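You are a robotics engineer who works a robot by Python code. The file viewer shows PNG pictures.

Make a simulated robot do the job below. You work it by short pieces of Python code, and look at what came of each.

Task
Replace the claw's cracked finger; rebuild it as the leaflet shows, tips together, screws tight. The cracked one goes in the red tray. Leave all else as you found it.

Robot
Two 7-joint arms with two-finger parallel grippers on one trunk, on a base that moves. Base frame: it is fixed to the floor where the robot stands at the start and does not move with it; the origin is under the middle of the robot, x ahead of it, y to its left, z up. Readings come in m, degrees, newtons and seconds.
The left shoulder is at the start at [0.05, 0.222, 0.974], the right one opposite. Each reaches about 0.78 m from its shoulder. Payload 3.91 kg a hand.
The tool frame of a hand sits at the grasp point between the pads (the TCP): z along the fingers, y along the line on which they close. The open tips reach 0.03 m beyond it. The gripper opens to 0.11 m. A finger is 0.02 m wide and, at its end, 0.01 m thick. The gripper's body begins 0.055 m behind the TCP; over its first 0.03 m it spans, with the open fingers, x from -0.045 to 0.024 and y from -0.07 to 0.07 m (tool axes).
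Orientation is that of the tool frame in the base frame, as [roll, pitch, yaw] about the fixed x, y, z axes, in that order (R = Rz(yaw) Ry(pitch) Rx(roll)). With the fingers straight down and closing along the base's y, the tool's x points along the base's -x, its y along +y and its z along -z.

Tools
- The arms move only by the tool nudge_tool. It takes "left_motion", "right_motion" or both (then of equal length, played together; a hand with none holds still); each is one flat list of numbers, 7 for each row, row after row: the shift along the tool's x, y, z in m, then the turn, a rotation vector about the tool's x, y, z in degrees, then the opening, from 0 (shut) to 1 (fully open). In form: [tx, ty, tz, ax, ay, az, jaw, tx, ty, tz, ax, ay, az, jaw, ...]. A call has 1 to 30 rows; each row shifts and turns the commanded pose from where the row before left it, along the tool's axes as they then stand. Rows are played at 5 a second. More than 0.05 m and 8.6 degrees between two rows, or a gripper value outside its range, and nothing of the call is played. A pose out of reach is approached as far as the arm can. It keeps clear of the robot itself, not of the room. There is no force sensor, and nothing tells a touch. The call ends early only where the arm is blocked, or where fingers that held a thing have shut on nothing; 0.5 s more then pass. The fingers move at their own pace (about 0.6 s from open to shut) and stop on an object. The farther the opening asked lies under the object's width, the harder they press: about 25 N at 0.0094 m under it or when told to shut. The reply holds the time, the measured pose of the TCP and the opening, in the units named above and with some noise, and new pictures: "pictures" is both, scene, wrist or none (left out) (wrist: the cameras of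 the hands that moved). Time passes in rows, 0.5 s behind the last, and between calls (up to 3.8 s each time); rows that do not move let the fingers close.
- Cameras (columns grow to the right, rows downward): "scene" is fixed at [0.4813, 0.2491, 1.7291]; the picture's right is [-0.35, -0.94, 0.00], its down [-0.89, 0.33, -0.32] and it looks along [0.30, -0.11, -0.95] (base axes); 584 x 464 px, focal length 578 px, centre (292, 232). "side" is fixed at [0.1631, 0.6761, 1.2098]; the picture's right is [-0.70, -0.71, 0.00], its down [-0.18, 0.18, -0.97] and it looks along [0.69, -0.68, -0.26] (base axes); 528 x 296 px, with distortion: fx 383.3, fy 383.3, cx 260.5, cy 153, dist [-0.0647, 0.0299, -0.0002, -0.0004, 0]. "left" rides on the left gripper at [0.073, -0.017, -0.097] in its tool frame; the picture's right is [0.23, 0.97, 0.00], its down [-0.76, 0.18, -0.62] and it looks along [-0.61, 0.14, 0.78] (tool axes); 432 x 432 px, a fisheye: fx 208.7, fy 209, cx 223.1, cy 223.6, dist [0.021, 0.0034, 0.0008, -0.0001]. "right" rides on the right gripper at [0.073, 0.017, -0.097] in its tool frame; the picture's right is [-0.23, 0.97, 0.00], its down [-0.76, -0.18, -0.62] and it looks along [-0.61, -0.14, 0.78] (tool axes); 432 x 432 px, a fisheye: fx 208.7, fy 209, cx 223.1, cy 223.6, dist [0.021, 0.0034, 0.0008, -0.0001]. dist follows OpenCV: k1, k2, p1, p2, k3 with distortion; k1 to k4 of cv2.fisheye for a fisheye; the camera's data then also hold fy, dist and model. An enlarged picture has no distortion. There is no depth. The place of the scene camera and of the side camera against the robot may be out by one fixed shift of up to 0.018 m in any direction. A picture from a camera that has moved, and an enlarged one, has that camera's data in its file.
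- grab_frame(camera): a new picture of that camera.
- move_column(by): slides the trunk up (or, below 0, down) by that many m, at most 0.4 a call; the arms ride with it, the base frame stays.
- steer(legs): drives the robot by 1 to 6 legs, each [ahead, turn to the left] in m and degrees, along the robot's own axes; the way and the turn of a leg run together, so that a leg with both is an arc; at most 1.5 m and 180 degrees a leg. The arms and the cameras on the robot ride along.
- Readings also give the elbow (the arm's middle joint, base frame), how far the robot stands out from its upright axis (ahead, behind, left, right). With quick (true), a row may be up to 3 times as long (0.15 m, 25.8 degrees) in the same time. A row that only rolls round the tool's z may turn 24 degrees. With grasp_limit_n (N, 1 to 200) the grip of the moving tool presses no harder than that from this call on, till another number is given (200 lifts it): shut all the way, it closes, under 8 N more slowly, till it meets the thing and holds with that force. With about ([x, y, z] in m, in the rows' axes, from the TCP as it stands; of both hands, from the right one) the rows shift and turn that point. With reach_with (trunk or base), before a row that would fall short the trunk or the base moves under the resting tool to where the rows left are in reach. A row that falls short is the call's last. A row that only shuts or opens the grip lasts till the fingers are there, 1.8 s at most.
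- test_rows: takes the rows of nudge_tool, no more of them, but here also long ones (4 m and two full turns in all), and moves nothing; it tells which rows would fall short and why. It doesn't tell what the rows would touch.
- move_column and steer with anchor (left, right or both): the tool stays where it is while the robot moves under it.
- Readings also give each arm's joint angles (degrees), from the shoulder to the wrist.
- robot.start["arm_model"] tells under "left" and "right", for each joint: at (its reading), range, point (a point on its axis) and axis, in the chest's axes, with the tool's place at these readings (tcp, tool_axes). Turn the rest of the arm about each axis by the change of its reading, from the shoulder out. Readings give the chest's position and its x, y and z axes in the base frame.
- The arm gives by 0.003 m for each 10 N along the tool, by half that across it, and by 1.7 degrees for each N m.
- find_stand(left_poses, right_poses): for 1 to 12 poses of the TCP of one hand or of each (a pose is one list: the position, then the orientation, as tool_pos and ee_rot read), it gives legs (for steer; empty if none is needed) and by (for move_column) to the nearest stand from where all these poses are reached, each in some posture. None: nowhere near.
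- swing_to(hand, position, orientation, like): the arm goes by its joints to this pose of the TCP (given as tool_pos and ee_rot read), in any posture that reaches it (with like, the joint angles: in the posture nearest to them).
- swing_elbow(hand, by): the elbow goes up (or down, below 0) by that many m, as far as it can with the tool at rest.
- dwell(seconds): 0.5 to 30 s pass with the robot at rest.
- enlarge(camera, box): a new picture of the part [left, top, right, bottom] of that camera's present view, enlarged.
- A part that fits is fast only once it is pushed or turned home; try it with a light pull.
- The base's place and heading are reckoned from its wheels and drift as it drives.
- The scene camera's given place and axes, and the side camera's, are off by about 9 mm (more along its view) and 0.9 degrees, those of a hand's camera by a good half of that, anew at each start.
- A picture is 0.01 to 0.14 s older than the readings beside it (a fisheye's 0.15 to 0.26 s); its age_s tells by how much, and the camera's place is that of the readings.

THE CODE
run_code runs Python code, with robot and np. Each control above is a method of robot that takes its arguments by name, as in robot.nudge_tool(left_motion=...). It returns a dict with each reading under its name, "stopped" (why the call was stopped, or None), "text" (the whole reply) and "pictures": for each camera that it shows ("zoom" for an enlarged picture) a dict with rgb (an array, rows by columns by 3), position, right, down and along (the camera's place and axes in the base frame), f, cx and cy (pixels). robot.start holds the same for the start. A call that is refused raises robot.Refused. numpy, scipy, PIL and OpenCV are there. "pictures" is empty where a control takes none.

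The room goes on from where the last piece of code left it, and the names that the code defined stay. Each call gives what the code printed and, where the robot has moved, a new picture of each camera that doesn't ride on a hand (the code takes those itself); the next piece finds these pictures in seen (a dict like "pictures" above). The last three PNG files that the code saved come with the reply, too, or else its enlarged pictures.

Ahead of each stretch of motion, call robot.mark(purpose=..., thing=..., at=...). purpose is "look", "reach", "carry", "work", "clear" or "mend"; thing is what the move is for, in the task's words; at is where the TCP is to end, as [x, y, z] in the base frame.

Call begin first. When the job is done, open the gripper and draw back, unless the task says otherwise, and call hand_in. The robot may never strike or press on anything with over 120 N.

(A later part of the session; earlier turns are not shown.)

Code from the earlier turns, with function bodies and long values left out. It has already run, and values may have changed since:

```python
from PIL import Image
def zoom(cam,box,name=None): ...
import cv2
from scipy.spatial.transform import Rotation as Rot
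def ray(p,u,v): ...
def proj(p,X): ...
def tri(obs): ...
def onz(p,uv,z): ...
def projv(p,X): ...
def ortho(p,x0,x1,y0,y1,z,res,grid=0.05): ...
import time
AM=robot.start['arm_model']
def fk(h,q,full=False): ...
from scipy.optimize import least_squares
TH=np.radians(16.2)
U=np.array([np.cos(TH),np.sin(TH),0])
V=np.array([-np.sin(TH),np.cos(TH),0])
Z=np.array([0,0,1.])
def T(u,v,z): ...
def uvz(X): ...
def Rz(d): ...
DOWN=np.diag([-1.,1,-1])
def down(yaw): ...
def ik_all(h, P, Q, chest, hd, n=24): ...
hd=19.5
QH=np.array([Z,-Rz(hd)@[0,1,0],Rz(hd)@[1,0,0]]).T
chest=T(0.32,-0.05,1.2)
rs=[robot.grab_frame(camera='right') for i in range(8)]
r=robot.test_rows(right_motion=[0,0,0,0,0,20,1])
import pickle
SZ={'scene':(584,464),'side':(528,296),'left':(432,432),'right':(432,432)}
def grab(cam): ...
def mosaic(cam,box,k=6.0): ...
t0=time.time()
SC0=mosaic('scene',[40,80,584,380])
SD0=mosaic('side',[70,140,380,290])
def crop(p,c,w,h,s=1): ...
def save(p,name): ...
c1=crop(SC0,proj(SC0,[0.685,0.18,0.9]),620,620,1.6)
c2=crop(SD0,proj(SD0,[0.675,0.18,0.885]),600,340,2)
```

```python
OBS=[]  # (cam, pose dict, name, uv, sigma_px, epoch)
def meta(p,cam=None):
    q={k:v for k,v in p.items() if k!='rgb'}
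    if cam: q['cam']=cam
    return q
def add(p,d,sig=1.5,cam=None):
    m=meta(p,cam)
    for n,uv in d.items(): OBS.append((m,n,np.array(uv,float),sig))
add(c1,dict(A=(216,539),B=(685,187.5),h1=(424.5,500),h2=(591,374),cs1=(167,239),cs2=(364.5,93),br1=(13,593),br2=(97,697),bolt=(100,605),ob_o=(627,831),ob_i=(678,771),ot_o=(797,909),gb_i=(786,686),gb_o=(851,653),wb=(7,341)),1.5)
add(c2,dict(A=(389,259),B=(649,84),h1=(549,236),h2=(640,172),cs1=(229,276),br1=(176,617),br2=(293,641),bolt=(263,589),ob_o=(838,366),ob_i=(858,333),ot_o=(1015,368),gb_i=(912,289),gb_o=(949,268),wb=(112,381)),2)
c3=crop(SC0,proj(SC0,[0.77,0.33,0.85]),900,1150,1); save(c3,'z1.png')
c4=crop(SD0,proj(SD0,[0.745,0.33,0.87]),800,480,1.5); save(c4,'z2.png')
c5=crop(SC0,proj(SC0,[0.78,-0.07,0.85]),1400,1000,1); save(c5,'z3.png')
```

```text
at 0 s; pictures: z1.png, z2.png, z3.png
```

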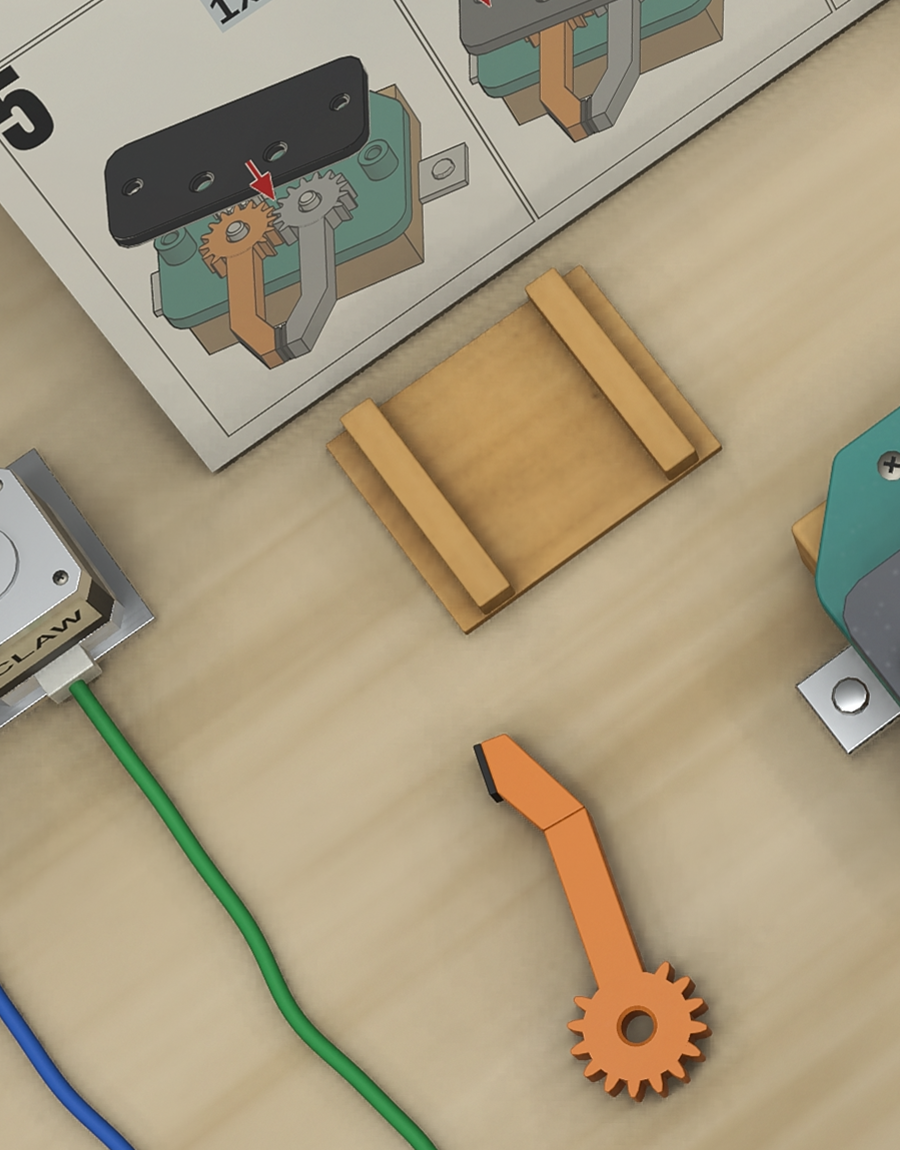

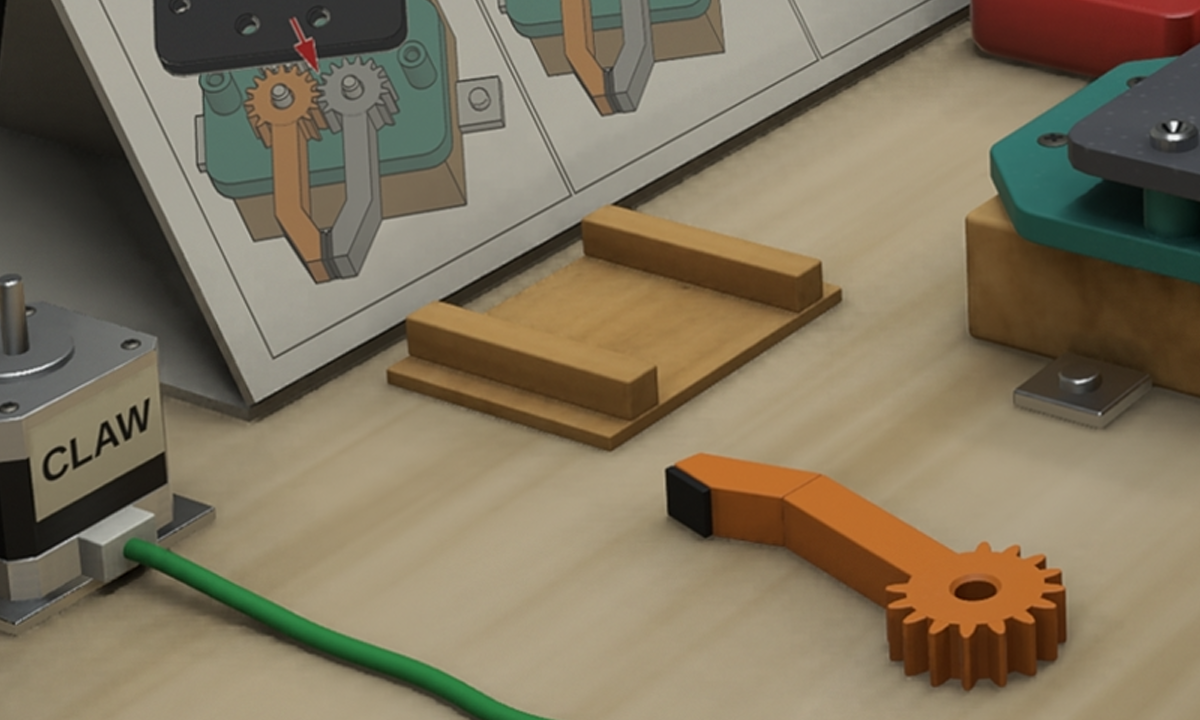

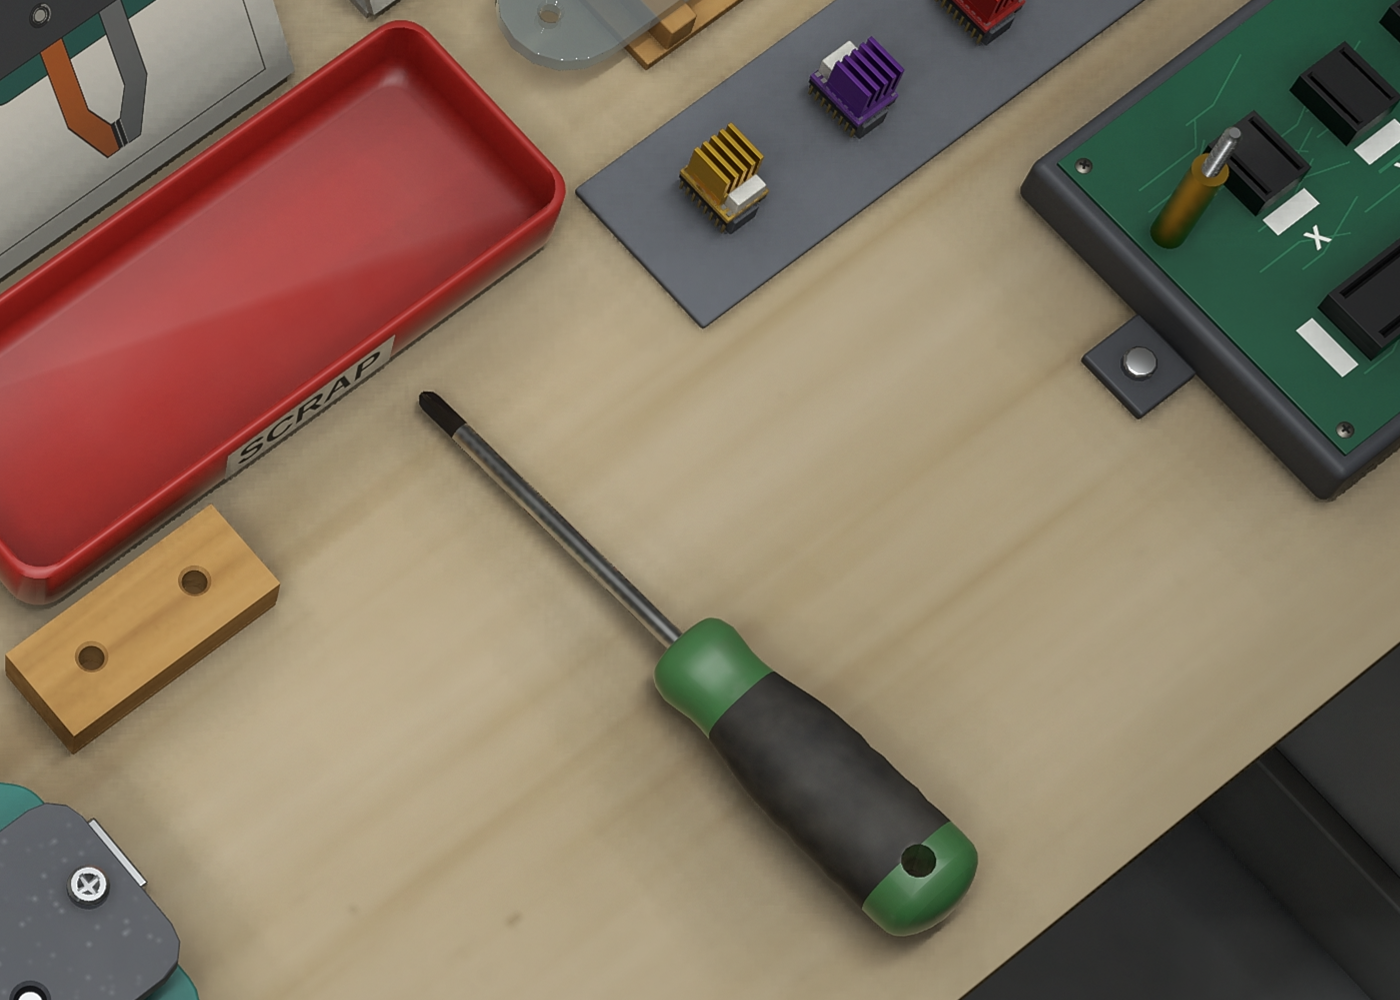

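```python
c6=crop(SD0,proj(SD0,[0.78,-0.07,0.85]),760,360,1.6); save(c6,'z1.png')
c7=mosaic('right',[330,170,425,245],5); save(c7,'z2.png')
c8=mosaic('right',[160,205,270,285],6); save(c8,'z3.png'); print(c7['rgb'].shape,c8['rgb'].shape,c7['f'],c8['f'])
```

```text
(448, 478, 3) (484, 665, 3) 546.5999999999999 1199.8000000000002
at 0 s; pictures: z1.png, z2.png, z3.png
```

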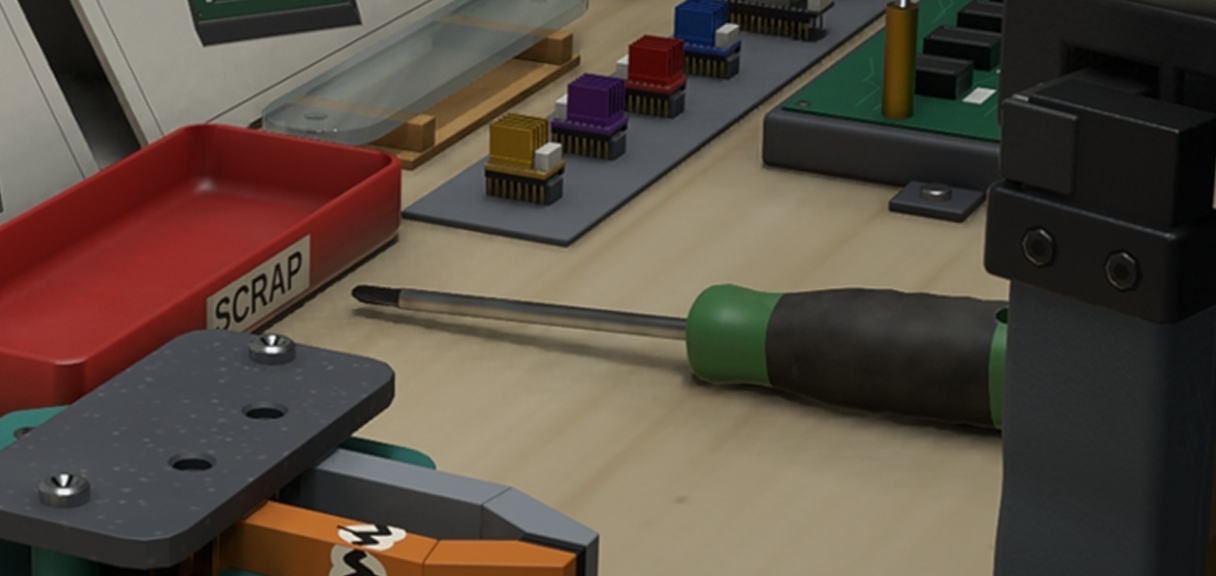

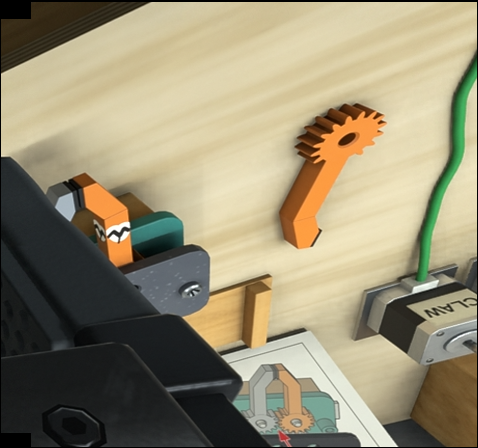

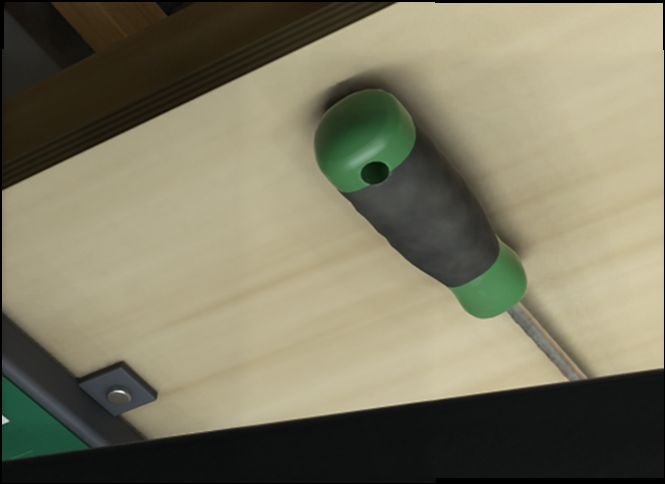

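```python
add(c3,dict(lf1=(228,436),lf2=(536,219),ar5=(274,201),lbolt=(443,168),rk1=(327,445),rk2=(466,630),rk3=(721,445),rl1a=(483,604),rl1b=(509,586),rl2a=(668,468),rl2b=(696,450),rl1c=(341,418),spare=(637,1026),sp_i=(545,829),sp_o=(585,807),ms=(61,577),mp=(153,617)),1.5)
add(c4,dict(lf1=(273,358),lf2=(573,194),ar5=(318,71),lbolt=(480,98),rk1=(388,372),rk2=(609,437),rk3=(842,288),rl1a=(629,382),rl1b=(657,366),rl2a=(797,276),rl2b=(822,261),rl1c=(407,317),spare=(975,587),sp_i=(783,497),sp_o=(821,474),ms=(131,344),mp=(214,507)),2)
add(c5,dict(mat1=(576,192),mat2=(703,325),pbolt=(1139,360),pcs=(1083,166),knot=(514,919),sdtip=(422,395),sdjoin=(461,431),sdhole=(918,860),pb1=(1082,360),pb2=(1140,414),bh1=(91,657),bh2=(194,581),pcs2=(1345,430),bk1=(6,657),bk2=(73,736),bk3=(280,585),bk4=(212,505)),1.5)
add(c6,dict(mat1=(403,211),mat2=(567,241),pbolt=(935,189),pcs=(803,104),knot=(681,499),sdtip=(352,292),sdjoin=(401,298),pb1=(890,203),pb2=(963,213)),2)
add(c7,dict(spare=(349,138),A=(193,291),sp_i=(314,218),sp_o=(281,214),ob_o=(128,209),ot_o=(86,174),lf1=(303,342),rk2=(271,276),mp=(365,291),ar5=(280,430)),1.5)
add(c8,dict(sdhole=(375,173),pbolt=(119,397),pb1=(157,399),pb2=(122,364)),1.5)
CAMS=['scene','side','left','right']; COR={c:np.zeros(6) for c in CAMS}; PTS={}
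def fix(p,cor=None,extra=None):
    c=COR[p['cam']] if cor is None else cor
    if extra is not None: c=c+extra
    M=np.array([p['right'],p['down'],p['along']]).T
    q=dict(p); q['position']=np.array(p['position'])+M@c[:3]
    M2=M@Rot.from_rotvec(c[3:]).as_matrix(); q['right'],q['down'],q['along']=M2.T
    return q
LEVEL=[['A','B'],['h1','h2'],['ob_o','ob_i','ot_o','gb_i','gb_o'],['rk1','rk2','rk3'],['rl1a','rl1b','rl2a','rl2b','rl1c'],['spare','sp_i','sp_o'],['mat1','mat2'],['br1','br2','pb1','pb2'],['bolt','pbolt'],['cs1','cs2'],['pcs','pcs2'],['bh1','bh2','bk1','bk2','bk3','bk4'],['lf1','lf2']]
def vkey(m): return (m['cam'],)+tuple(np.round(m['position'],4))+tuple(np.round(m['along'],3))
def BA(verbose=True,obs=None):
    obs=OBS if obs is None else obs
    names={}
    for m,n,uv,s in obs: names.setdefault(n,{})[vkey(m)]=(fix(m),uv)
    ns=[n for n in names if len(names[n])>1]; ix={n:i for i,n in enumerate(ns)}
    X0=np.array([tri(list(names[n].values()))[0] for n in ns])
    ob=[o for o in obs if o[1] in ix]
    vs=sorted({vkey(o[0]) for o in ob if o[0]['cam'] in('left','right')}); vi={v:i for i,v in enumerate(vs)}
    groups={}
    for o in ob: groups.setdefault(id(o[0]),[]).append(o)
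    G=[(g[0][0],np.array([ix[o[1]] for o in g]),np.array([o[2] for o in g]),np.array([o[3] for o in g])[:,None],vi.get(vkey(g[0][0]))) for g in groups.values()]
    nv=len(vs)
    def f(x):
        C=x[:24].reshape(4,6); E=x[24:24+6*nv].reshape(-1,6); X=x[24+6*nv:].reshape(-1,3); r=[]
        for m,ii,uv,s,k in G: r.append(((projv(fix(m,C[CAMS.index(m['cam'])],None if k is None else E[k]),X[ii])-uv)/s).ravel())
        for i in range(4): r.append(C[i]/(np.r_[[.006,.006,.01],[.009]*3] if i<2 else np.r_[[.003]*3,[.005]*3]))
        r.append((E/np.r_[[.0005]*3,[.0008]*3]).ravel())
        for l in LEVEL:
            z=np.array([X[ix[n],2] for n in l if n in ix])
            if len(z)>1: r.append((z-z.mean())/0.0002)
        return np.concatenate(r)
    s=least_squares(f,np.r_[np.concatenate([COR[c] for c in CAMS]),np.zeros(6*nv),X0.ravel()],loss='soft_l1',f_scale=2,x_scale=0.001)
    for i,c in enumerate(CAMS): COR[c]=s.x[6*i:6*i+6].copy()
    X=s.x[24+6*nv:].reshape(-1,3); sd_=np.sqrt(np.diag(np.linalg.inv(s.jac.T@s.jac)))
    for n in ns: PTS[n]=X[ix[n]].copy()
    global VEX; VEX={v:s.x[24+6*i:30+6*i] for v,i in vi.items()}
    print('cost',s.cost,len(s.fun))
    for i,c in enumerate(CAMS): print(c,COR[c][:3]*1000,np.degrees(COR[c][3:]),'sd',(sd_[6*i:6*i+3]*1000).round(1))
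    for v in vs: print(v[:4],(VEX[v]*1000).round(1))
    k=0
    for m,ii,uv,sg,_ in G:
        for j in range(len(ii)):
            e=s.fun[k:k+2];k+=2
            if np.abs(e).max()>2: print('res',m['cam'],ns[ii[j]],e*sg[j])
    if verbose:
        for n in ns: print(n,PTS[n],uvz(PTS[n]),(sd_[24+6*nv+3*ix[n]:][:3]*1000).round(1))
BA()
```

```text
cost 52.05517711146882 250
scene [  8.158   -5.261  -12.8602] [0.0884 0.2482 0.3489] sd [4.3 4.6 6.5]
side [ 1.9816 -3.5762  0.5147] [ 0.2877 -0.0685  0.0677] sd [4.1 3.5 7.3]
left [-0.  0. -0.] [-0. -0. -0.] sd [3. 3. 3.]
right [ 2.5381 -1.8562  1.3326] [-0.073  -0.1747 -0.2805] sd [3.2 2.8 2.8]
('right', np.float64(0.4183), np.float64(-0.0297), np.float64(1.1601)) [ 0.1 -0.   0.  -0.  -0.1 -0.1]
res right spare [-3.3655 -0.0758]
res right sp_i [-1.3308 -3.094 ]
res right sp_o [9.9965 6.4153]
res right ob_o [-1.981  -4.1728]
res right ot_o [8.7125 5.6539]
A [0.6925 0.2109 0.9122] [0.7239 0.0094 0.9122] [4.2 3.6 4.3]
B [0.7195 0.1228 0.9121] [ 0.7252 -0.0828  0.9121] [4.4 3.4 4.3]
h1 [0.6879 0.1785 0.908 ] [ 0.7103 -0.0205  0.908 ] [4.2 3.5 4.3]
h2 [0.6975 0.1471 0.908 ] [ 0.7108 -0.0534  0.908 ] [4.2 3.4 4.3]
cs1 [0.748  0.2005 0.8887] [ 0.7743 -0.0162  0.8887] [4.7 3.6 4.5]
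br1 [0.7115 0.2431 0.8512] [0.7511 0.0349 0.8512] [4.5 3.8 4.8]
br2 [0.6901 0.2358 0.8514] [0.7285 0.0339 0.8514] [4.3 3.7 4.8]
bolt [0.7038 0.2304 0.8543] [0.7401 0.0249 0.8543] [4.4 3.7 4.8]
ob_o [0.63   0.1674 0.8993] [ 0.6517 -0.015   0.8993] [3.8 3.3 4.3]
ob_i [0.6358 0.1565 0.8994] [ 0.6542 -0.0271  0.8994] [3.8 3.3 4.3]
ot_o [0.6093 0.1473 0.8992] [ 0.6262 -0.0286  0.8992] [3.6 3.3 4.3]
gb_i [0.6422 0.136  0.8993] [ 0.6547 -0.0485  0.8993] [3.9 3.3 4.3]
gb_o [0.6435 0.1247 0.8993] [ 0.6528 -0.0597  0.8993] [3.9 3.3 4.3]
wb [0.7441 0.2301 0.8792] [0.7788 0.0133 0.8792] [4.7 3.7 4.6]
lf1 [0.8282 0.3618 0.86  ] [0.8963 0.1164 0.86  ] [5.5 4.7 4.9]
lf2 [0.858  0.2659 0.86  ] [0.8981 0.016  0.86  ] [5.8 4.2 4.9]
ar5 [0.8667 0.3263 0.9076] [0.9233 0.0715 0.9076] [5.8 4.5 4.6]
lbolt [0.8688 0.2837 0.8877] [0.9134 0.0301 0.8877] [5.8 4.2 4.7]
rk1 [0.8195 0.3388 0.8516] [0.8815 0.0967 0.8516] [5.4 4.5 4.9]
rk2 [0.7573 0.3196 0.8517] [0.8164 0.0956 0.8517] [4.8 4.3 4.9]
rk3 [0.7816 0.2397 0.8517] [0.8174 0.0122 0.8517] [5.1 3.9 4.9]
rl1a [0.7593 0.3124 0.8617] [0.8163 0.0882 0.8617] [4.8 4.2 4.8]
rl1b [0.7613 0.3043 0.8618] [0.816  0.0798 0.8618] [4.9 4.2 4.8]
rl2a [0.7772 0.2551 0.8617] [0.8175 0.0282 0.8617] [5.  3.9 4.8]
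rl2b [0.7793 0.2465 0.8618] [0.8171 0.0193 0.8618] [5.  3.9 4.8]
rl1c [0.8217 0.332  0.8618] [0.8817 0.0895 0.8618] [5.4 4.5 4.8]
spare [0.6408 0.3097 0.8599] [0.7017 0.1186 0.8599] [3.9 4.  4.7]
sp_i [0.6971 0.3158 0.8598] [0.7575 0.1087 0.8598] [4.3 4.1 4.7]
sp_o [0.6989 0.3042 0.8597] [0.7561 0.0972 0.8597] [4.4 4.1 4.7]
ms [0.7948 0.4076 0.8916] [0.877  0.1697 0.8916] [5.1 4.9 4.6]
mp [0.7905 0.3955 0.851 ] [0.8695 0.1592 0.851 ] [5.2 4.9 5. ]
mat1 [ 0.8824 -0.0949  0.8507] [ 0.8209 -0.3373  0.8507] [6.4 4.5 5. ]
mat2 [ 0.8303 -0.1112  0.8507] [ 0.7663 -0.3384  0.8507] [5.9 4.5 5. ]
pbolt [ 0.7746 -0.2206  0.8543] [ 0.6823 -0.4279  0.8543] [5.5 5.2 4.8]
pcs [ 0.8305 -0.2265  0.8681] [ 0.7343 -0.4492  0.8681] [6.1 5.4 4.9]
knot [0.6877 0.0102 0.8481] [ 0.6632 -0.1821  0.8481] [4.4 3.6 4.8]
sdtip [ 0.8375 -0.0264  0.8542] [ 0.7969 -0.259   0.8542] [5.8 4.  5. ]
sdjoin [ 0.8232 -0.032   0.8546] [ 0.7816 -0.2604  0.8546] [5.7 4.  5. ]
sdhole [ 0.6569 -0.0866  0.8812] [ 0.6067 -0.2664  0.8812] [4.3 4.  4.6]
pb1 [ 0.7816 -0.2072  0.8513] [ 0.6928 -0.417   0.8513] [5.6 5.1 4.8]
pb2 [ 0.7601 -0.2145  0.8513] [ 0.6701 -0.4181  0.8513] [5.4 5.2 4.8]
at 0 s; pictures: none, as the robot has not moved
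```

```python
OBS[:]=[o for o in OBS if not(o[0]['cam']=='right' and o[1] in('sp_o','ot_o'))]
BA(False)
d=PTS['A']-PTS['B']; TH=np.arctan2(-d[0],d[1]); print('TH',np.degrees(TH),np.linalg.norm(d))
U=np.array([np.cos(TH),np.sin(TH),0]);V=np.array([-np.sin(TH),np.cos(TH),0])
def fitline(obs,P0,d0):
    rs=[ray(fix(p),*uv) for p,uv in obs]
    d0=d0/np.linalg.norm(d0); e1=np.cross(d0,[0.3,0.5,0.8]);e1/=np.linalg.norm(e1);e2=np.cross(d0,e1)
    def mk(x): 
        d=d0+x[2]*e1+x[3]*e2; return P0+x[0]*e1+x[1]*e2,d/np.linalg.norm(d)
    def f(x):
        P,d=mk(x); return [(o-P)@np.cross(r,d)/np.linalg.norm(np.cross(r,d))*1000 for o,r in rs]
    s=least_squares(f,np.zeros(4)); return (*mk(s.x),s.fun)
def along(p,uv,P,d):
    o,r=ray(fix(p),*uv); t=np.linalg.lstsq(np.array([d,-r]).T,o-P,rcond=None)[0]; return t[0],np.linalg.norm(P+t[0]*d-o-t[1]*r)
SDO=[(c5,(422,395)),(c5,(461,431)),(c5,(676,638)),(c5,(742.5,703)),(c5,(905.5,864)),(c6,(352,292)),(c6,(401,298)),(c6,(688,329)),(c6,(777,340)),(c8,(474.5,262.5)),(c8,(577,378))]
P,d,res=fitline(SDO,PTS['sdtip'],PTS['sdtip']-PTS['sdhole']); print(P,d,res,np.degrees(np.arctan2(d[1],d[0])),np.degrees(np.arcsin(d[2])))
for uv in [(422,395),(461,431),(676,638),(718,619),(775,671),(710,735),(830,710),(750,800),(880,755),(800,850),(949,821),(862,907),(972,842),(953,911)]: print(uv,np.round(along(c5,uv,P,d),4))
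zt=PTS['knot'][2]; print(zt,[uvz(onz(fix(c5),uv,zt)) for uv in [(960,998),(1398,645)]],[uvz(onz(fix(c8),uv,zt)) for uv in [(3,189),(395,3)]])
print(uvz(P-0.206*d))
```

```text
cost 18.989736337901842 246
scene [  6.313   -6.2713 -12.2526] [0.0355 0.3641 0.3276] sd [4.2 4.7 6.5]
side [ 1.118  -5.8964  2.1246] [ 0.212  -0.0218 -0.0494] sd [4.  3.7 7.3]
left [-0.  0.  0.] [ 0. -0. -0.] sd [3. 3. 3.]
right [ 2.1568 -2.7247  1.3323] [-0.272  -0.1102 -0.3156] sd [3.1 3.  2.9]
('right', np.float64(0.4183), np.float64(-0.0297), np.float64(1.1601)) [ 0.1 -0.1  0.  -0.1 -0.  -0.1]
TH 17.045330716007655 0.09191838678663045
[ 0.8371 -0.0264  0.8554] [ 0.9411  0.3336 -0.056 ] [-0.2485  0.1161  0.4143  0.3166 -0.2319  0.0529 -0.097   0.1814 -0.1065 -0.3311 -0.0574] 19.51753917477801 -3.208156446823255
(422, 395) [-0.      0.0002]
(461, 431) [-0.0156  0.0001]
(676, 638) [-0.1007  0.0004]
(718, 619) [-0.1052  0.0119]
(775, 671) [-0.1263  0.0125]
(710, 735) [-0.1263  0.0119]
(830, 710) [-0.1443  0.0151]
(750, 800) [-0.1466  0.0168]
(880, 755) [-0.1623  0.0157]
(800, 850) [-0.1656  0.017 ]
(949, 821) [-0.1875  0.0157]
(862, 907) [-0.1879  0.0163]
(972, 842) [-0.1956  0.016 ]
(953, 911) [-0.2051  0.0004]
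0.8499491802488843 [array([ 0.57  , -0.2709,  0.8499]), array([ 0.5695, -0.4363,  0.8499])] [array([ 0.5695, -0.4066,  0.8499]), array([ 0.5698, -0.2497,  0.8499])]
[ 0.5871 -0.2795  0.8669]
at 0 s; pictures: none, as the robot has not moved
```

```python
from scipy.spatial.transform import Slerp
SD_TIP0,SD_D0=P.copy(),d.copy()
def eul(e): return Rot.from_euler('xyz',e,degrees=True).as_matrix()
def toeul(Q): return Rot.from_matrix(Q).as_euler('xyz',degrees=True)
LAST=robot.start
def meas(h,r=None):
    r=r or LAST; return np.array(r[h+'_tool_pos']),eul(r[h+'_ee_rot'])
CMD={h:[*meas(h),1.0] for h in('left','right')}
def poses(h,wps,v=0.04,w=8.0,n=None,blend=True,ease=True):
    # wps: list of (P,Q,jaw); None keeps the former. Returns eased, corner-blended list of poses
    W=[list(CMD[h])]
    for a in wps: W.append([W[-1][i] if a[i] is None else (np.array(a[i],float) if i<2 else a[i]) for i in range(3)])
    c=[max(np.linalg.norm(b[0]-a[0])/v,np.degrees(Rot.from_matrix(a[1].T@b[1]).magnitude())/w,1e-3) for a,b in zip(W,W[1:])]
    S=np.r_[0,np.cumsum(c)]; sl=Slerp(S,Rot.from_matrix([a[1] for a in W]))
    def prof(n):
        k=np.arange(n); g=np.minimum(1,np.minimum(k+1,n-k)/(2.5 if ease else 1)); return g
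    if n is None:
        n=1
        while prof(n).max()/prof(n).sum()*S[-1]>1.0001: n+=1
    g=prof(n); s=np.clip(np.cumsum(g)/g.sum()*S[-1],0,S[-1])
    Pw=np.array([a[0] for a in W]); out=[]
    for t in s:
        r=min(0.8,t,S[-1]-t) if blend else 0; tt=np.linspace(t-r,t+r,9)
        out.append([np.array([np.interp(tt,S,Pw[:,i]).mean() for i in range(3)]),sl(t).as_matrix(),float(np.interp(t,S,[a[2] for a in W]))])
    return out
def torows(start,ps):
    rows=[];a=start
    for b in ps:
        rows.append(list(a[1].T@(b[0]-a[0]))+list(np.degrees(Rot.from_matrix(a[1].T@b[1]).as_rotvec()))+[b[2]]); a=b
    return [float(round(x,7)) for r in rows for x in r]
def report(r,hs=('left','right')):
    print('t',r.get('time_s'),'stopped',r['stopped'],'chest',r['chest position'])
    for h in hs:
        P,Q=meas(h,r); print(h,'uvz',uvz(P),'err mm',(uvz(P-CMD[h][0])*1000).round(1),'deg',np.degrees(uvz(Rot.from_matrix(Q@CMD[h][1].T).as_rotvec())).round(2),'w',r[h+'_gripper_width'],'q',r[h+'_joint angles'],'elb',uvz(np.array(r[h+'_elbow'])).round(2))
LOG=[]
def play(left=None,right=None,test=False,**kw):
    global LAST
    ps={h:list(p) for h,p in(('left',left),('right',right)) if p}
    n=max(len(p) for p in ps.values())
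    for h in ps: ps[h]+= [ps[h][-1]]*(n-len(ps[h]))
    if test:
        k=int(np.ceil(n/30)); sub={h:ps[h][::-1][::k][::-1] for h in ps}
        print(n,'rows:',robot.test_rows(**{h+'_motion':torows(CMD[h],sub[h]) for h in ps})['text']); return
    for i in range(0,n,30):
        r=robot.nudge_tool(**{h+'_motion':torows(CMD[h],ps[h][i:i+30]) for h in ps},**kw); LAST=r; LOG.append(r)
        for h in ps: CMD[h]=list(ps[h][i:i+30][-1])
        if r['stopped']: print('STOPPED',r['text']); break
    report(r,list(ps)); return r
def frame(z,xhint):
    z=np.array(z,float);z/=np.linalg.norm(z); x=xhint-z*(z@xhint); x/=np.linalg.norm(x); return np.array([x,np.cross(z,x),z]).T
def mark(p,t,at): robot.mark(purpose=p,thing=t,at=[float(round(x,4)) for x in at])
QS=frame(SD_D0,Z); GS=SD_TIP0-0.177*SD_D0
pre=GS-0.11*SD_D0+0.035*Z
ps=poses('right',[(pre,QS,0.55)])
play(right=ps,test=True)
play(right=poses('right',[(pre,QS,0.55),(GS,QS,.55)]),test=True)
for PP in (pre,GS):
    d,o=ik_all('right',PP,QS,np.array([0,0,.9746]),0); print(d)
    for sw,q,E in o:
        if sw%30==0: print('   ',sw,q.round(0),uvz(E).round(2))
```

```text
23 rows: every row is in reach
26 rows: every row is in reach
0.34502990487677304
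    0 [  24.   -3.   -6.  116. -164.   54.  -11.] [ 0.12 -0.25  0.71]
    60 [  47.   42.  -50.  116.    2.  -45. -123.] [ 0.1  -0.46  0.83]
    90 [ 82.  50. -92. 116.  -9. -46. -86.] [ 0.11 -0.49  0.94]
    120 [ 115.   41. -133.  116.  -15.  -52.  -53.] [ 0.14 -0.47  1.06]
0.4585307524633846
    0 [  35.   -6.   -8.   85. -162.   35.  -15.] [ 0.17 -0.25  0.75]
    60 [  57.   27.  -59.   85.   -6.  -30. -117.] [ 0.17 -0.41  0.83]
    90 [ 79.  32. -92.  85. -16. -34. -79.] [ 0.19 -0.44  0.92]
    120 [ 101.   26. -126.   85.  -20.  -41.  -46.] [ 0.21 -0.42  1.01]
at 0 s; pictures: scene, side
```

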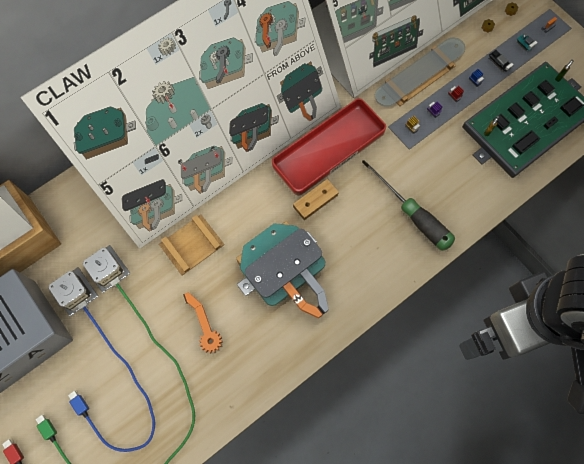

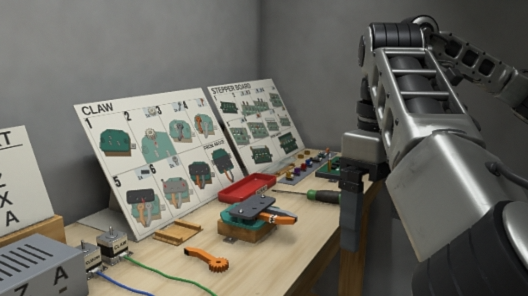

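```python
mark('reach','screwdriver',GS)
r=play(right=ps)
pr=grab('right'); Image.fromarray(pr['rgb']).resize((864,864),Image.LANCZOS).save('r.png')
P,Q=meas('right'); print(Q.T@(pr['position']-P), Q.T@pr['along'],Q.T@pr['right']); print(r['text'])
```

```text
t 5.6 stopped None chest [0.0002, 0.0004, 0.9744]
right uvz [ 0.5045 -0.2831  0.9063] err mm [-1.8 -0.1 -0.1] deg [-0.03 -0.01 -0.12] w 0.0599 q [24.1, 0.4, -7.7, 115.9, -164.1, 53.3, -6.8] elb [ 0.12 -0.27  0.71]
[ 0.0744  0.0173 -0.0964] [-0.6062 -0.1423  0.7825] [-0.2281  0.9735  0.0003]
time_s: 5.6
left_tool_pos: [0.3786, 0.271, 1.0279]
left_ee_rot: [180.0, 0.0, -179.9]
left_gripper_width: 0.1099
left_joint angles: [128.0, 55.1, -91.8, 98.6, -62.4, 115.0, -130.5]
left_elbow: [0.1985, 0.4561, 1.0877]
right_tool_pos: [0.5653, -0.1228, 0.9063]
right_ee_rot: [179.5, -86.8, 19.9]
right_gripper_width: 0.0599
right_joint angles: [24.1, 0.4, -7.7, 115.9, -164.1, 53.3, -6.8]
right_elbow: [0.19, -0.2199, 0.71]
right joints allow a turn about the tool's z of: [20.0, -170.0]
trunk travel left (down, up): [-0.216, 0.267]
robot x, y, heading: [-0.001, 0.0017, 0.1]
stands out: [0.609, 0.293, 0.518, 0.293]
chest position: [0.0002, 0.0004, 0.9744]
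chest axes: [[1.0, 0.0, 0.0], [0.0, 1.0, 0.0], [0.0, 0.0, 1.0]]
at 6 s; pictures: scene, side, r.png
```

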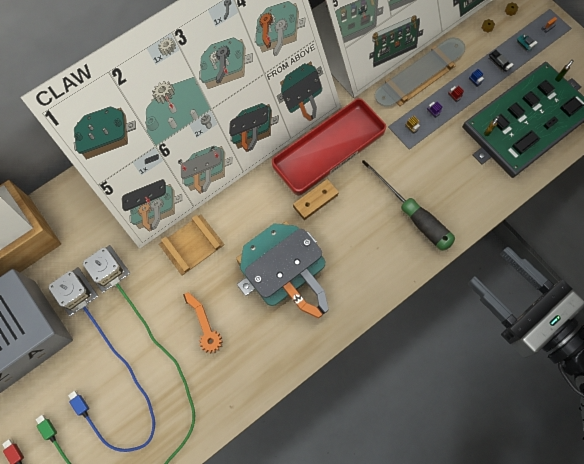

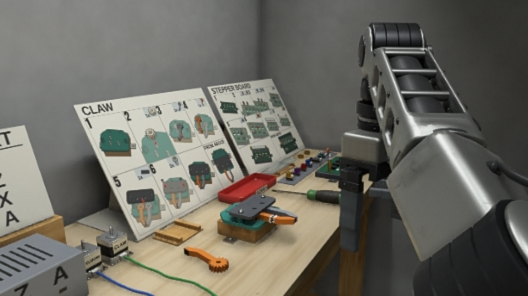

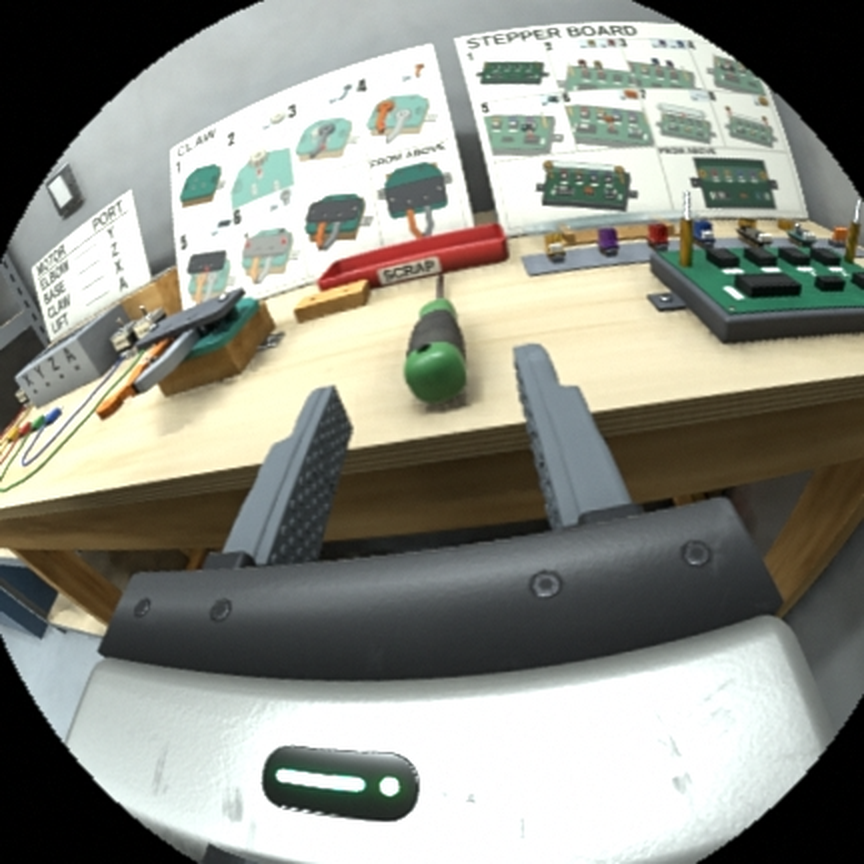

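```python
def fkpose(h,r=None):
    r=r or LAST; P,Q=fk(h,r[h+'_joint angles']); C=np.array(r['chest axes']).T
    return C@P+r['chest position'],C@Q
for rr in (robot.start,LAST):
    for h in('left','right'):
        P,Q=meas(h,rr);P2,Q2=fkpose(h,rr); print(h,(P2-P)*1000,np.degrees(Rot.from_matrix(Q2@Q.T).as_rotvec()))
c9=mosaic('right',[135,105,375,225]); save(c9,'z1.png'); print(c9['rgb'].shape)
c10=mosaic('scene',[465,240,584,360]); c10=crop(c10,(356,360),712,720,1.5); save(c10,'z2.png')
c11=mosaic('right',[45,110,165,215]); c11=crop(c11,np.array(c11['rgb'].shape[1::-1])/2,*c11['rgb'].shape[1::-1],1.5); save(c11,'z3.png')
```

```text
left [-0.0817  0.5137  0.8668] [-0.0259  0.102  -0.0348]
right [0.3571 0.6011 0.9813] [-0.0364  0.015   0.0107]
left [-0.0657  0.762   0.8437] [0.0345 0.0329 0.0333]
right [1.8495 1.1739 0.5584] [ 0.0077 -0.038   0.0047]
(859, 1523, 3)
at 6 s; pictures: z1.png, z2.png, z3.png
```

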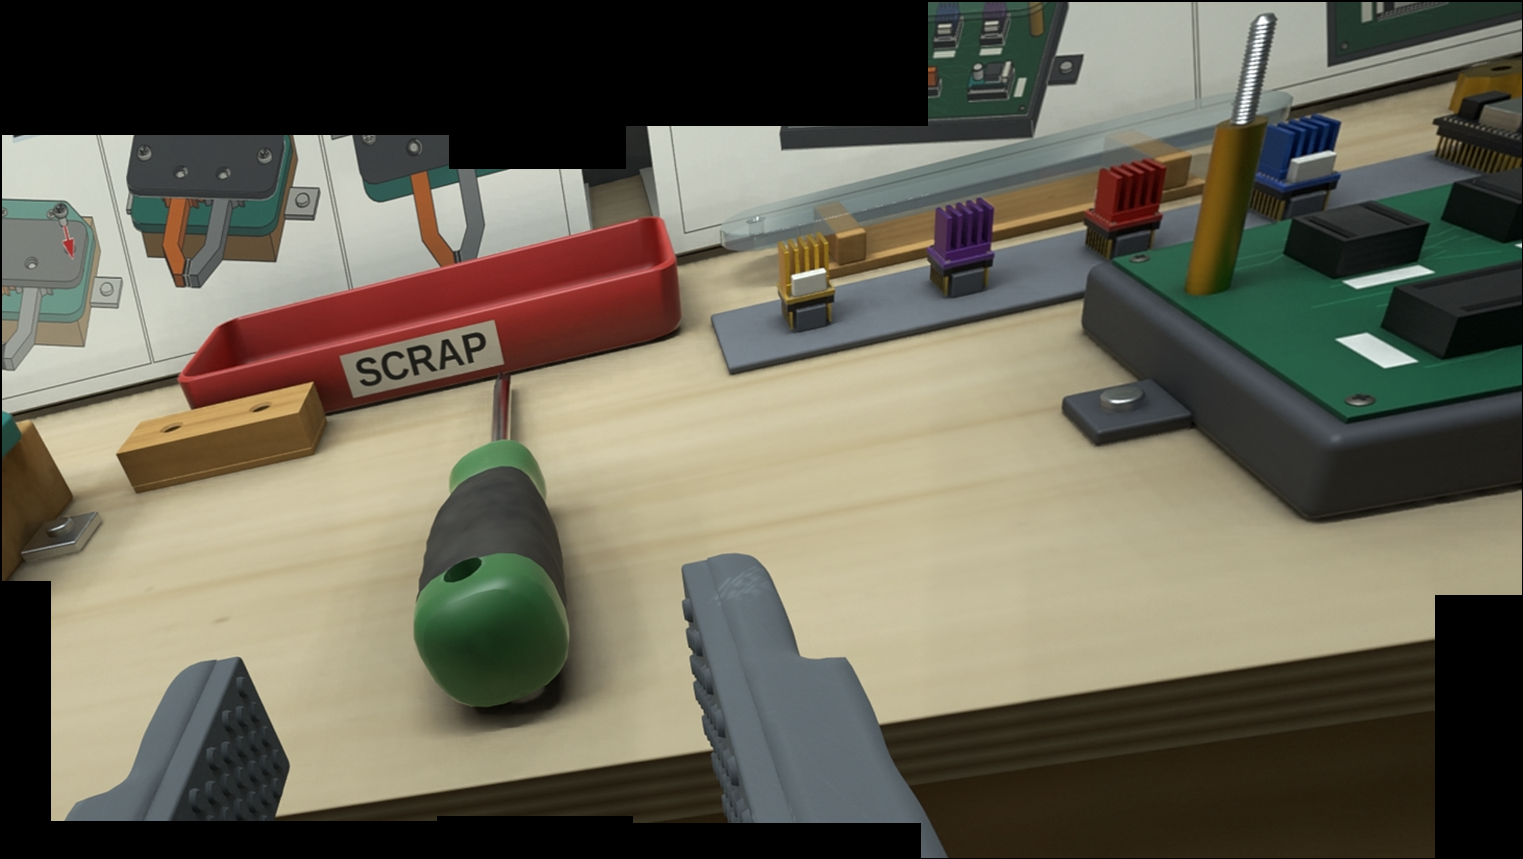

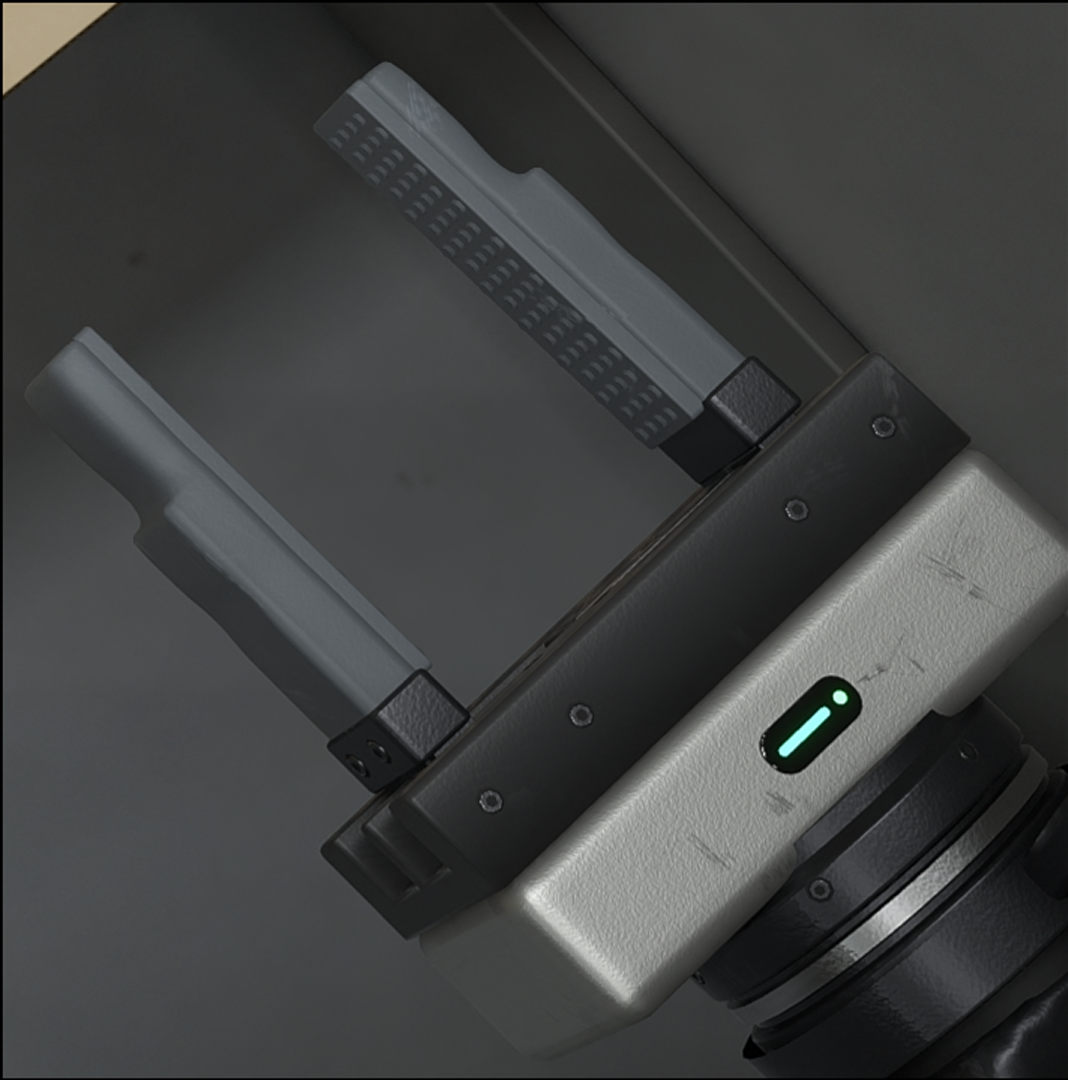

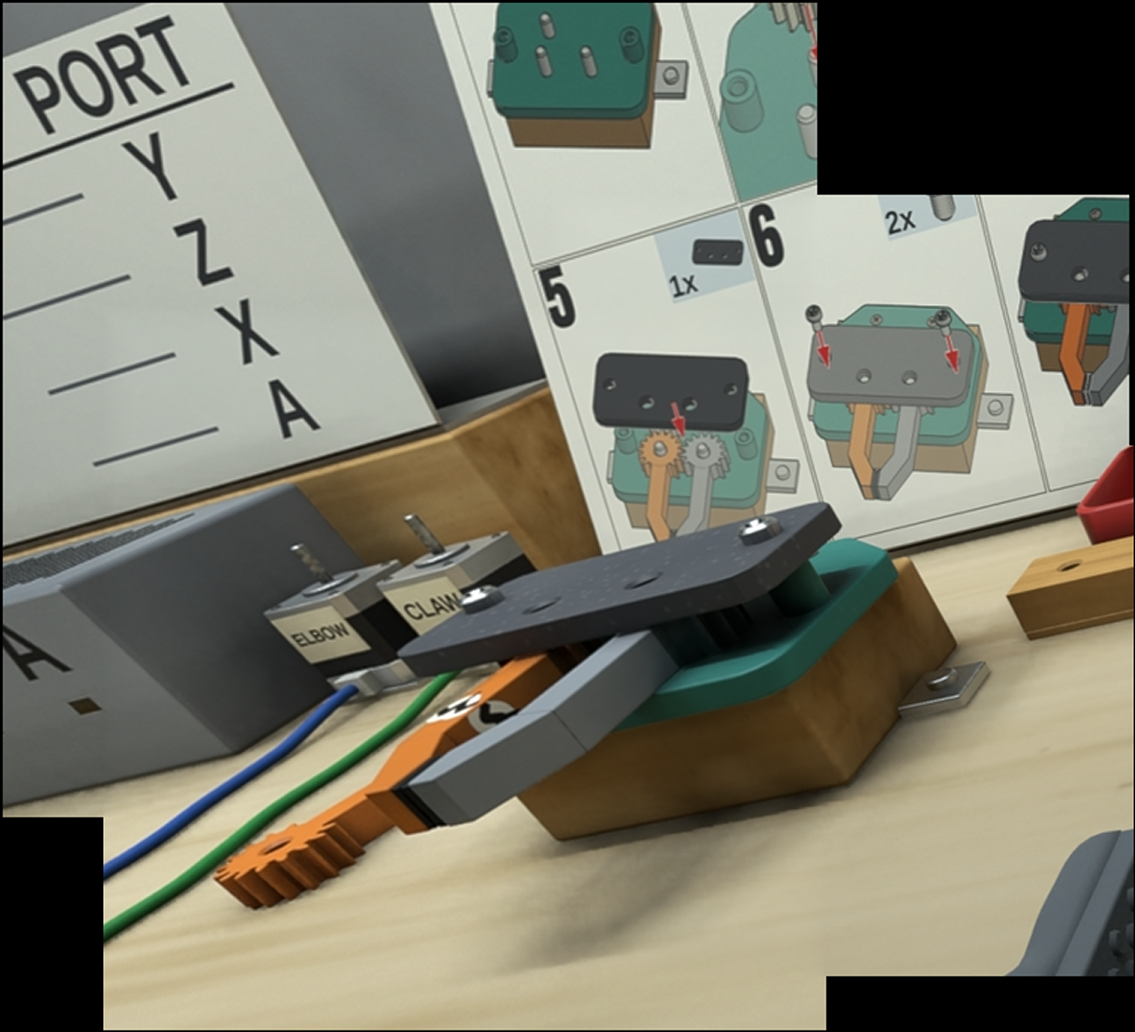

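```python
def tile(ps,name,cols=3,s=1):
    ims=[cv2.resize(p['rgb'],None,fx=s,fy=s,interpolation=cv2.INTER_CUBIC) for p in ps]; h=max(i.shape[0] for i in ims); w=max(i.shape[1] for i in ims)
    rows=-(-len(ims)//cols); out=np.zeros((rows*h,cols*w,3),np.uint8)
    for k,i in enumerate(ims): out[k//cols*h:k//cols*h+i.shape[0],k%cols*w:k%cols*w+i.shape[1]]=i
    Image.fromarray(out).save(name); return w,h
def gam(p,g=0.6):
    q=dict(p); q['rgb']=(255*(p['rgb']/255.)**g).astype(np.uint8); return q
gr=[zoom('right',[x-25,y-25,x+25,y+25]) for x,y in [(71,304),(110,304),(272,292),(348,276),(194,392)]]
gl=[zoom('left',[x-25,y-25,x+25,y+25]) for x,y in [(96,258),(161,272),(316,291),(358,292),(278,364)]]
tile([gam(p) for p in gr],'z1.png'); tile([gam(p,.45) for p in gl],'z2.png')
fl=[zoom('left',[x-36,y-36,x+36,y+36]) for x,y in [(140,180),(305,215)]]; tile([gam(p,.5) for p in fl],'z3.png',2)
```

```text
at 6 s; pictures: z1.png, z2.png, z3.png
```

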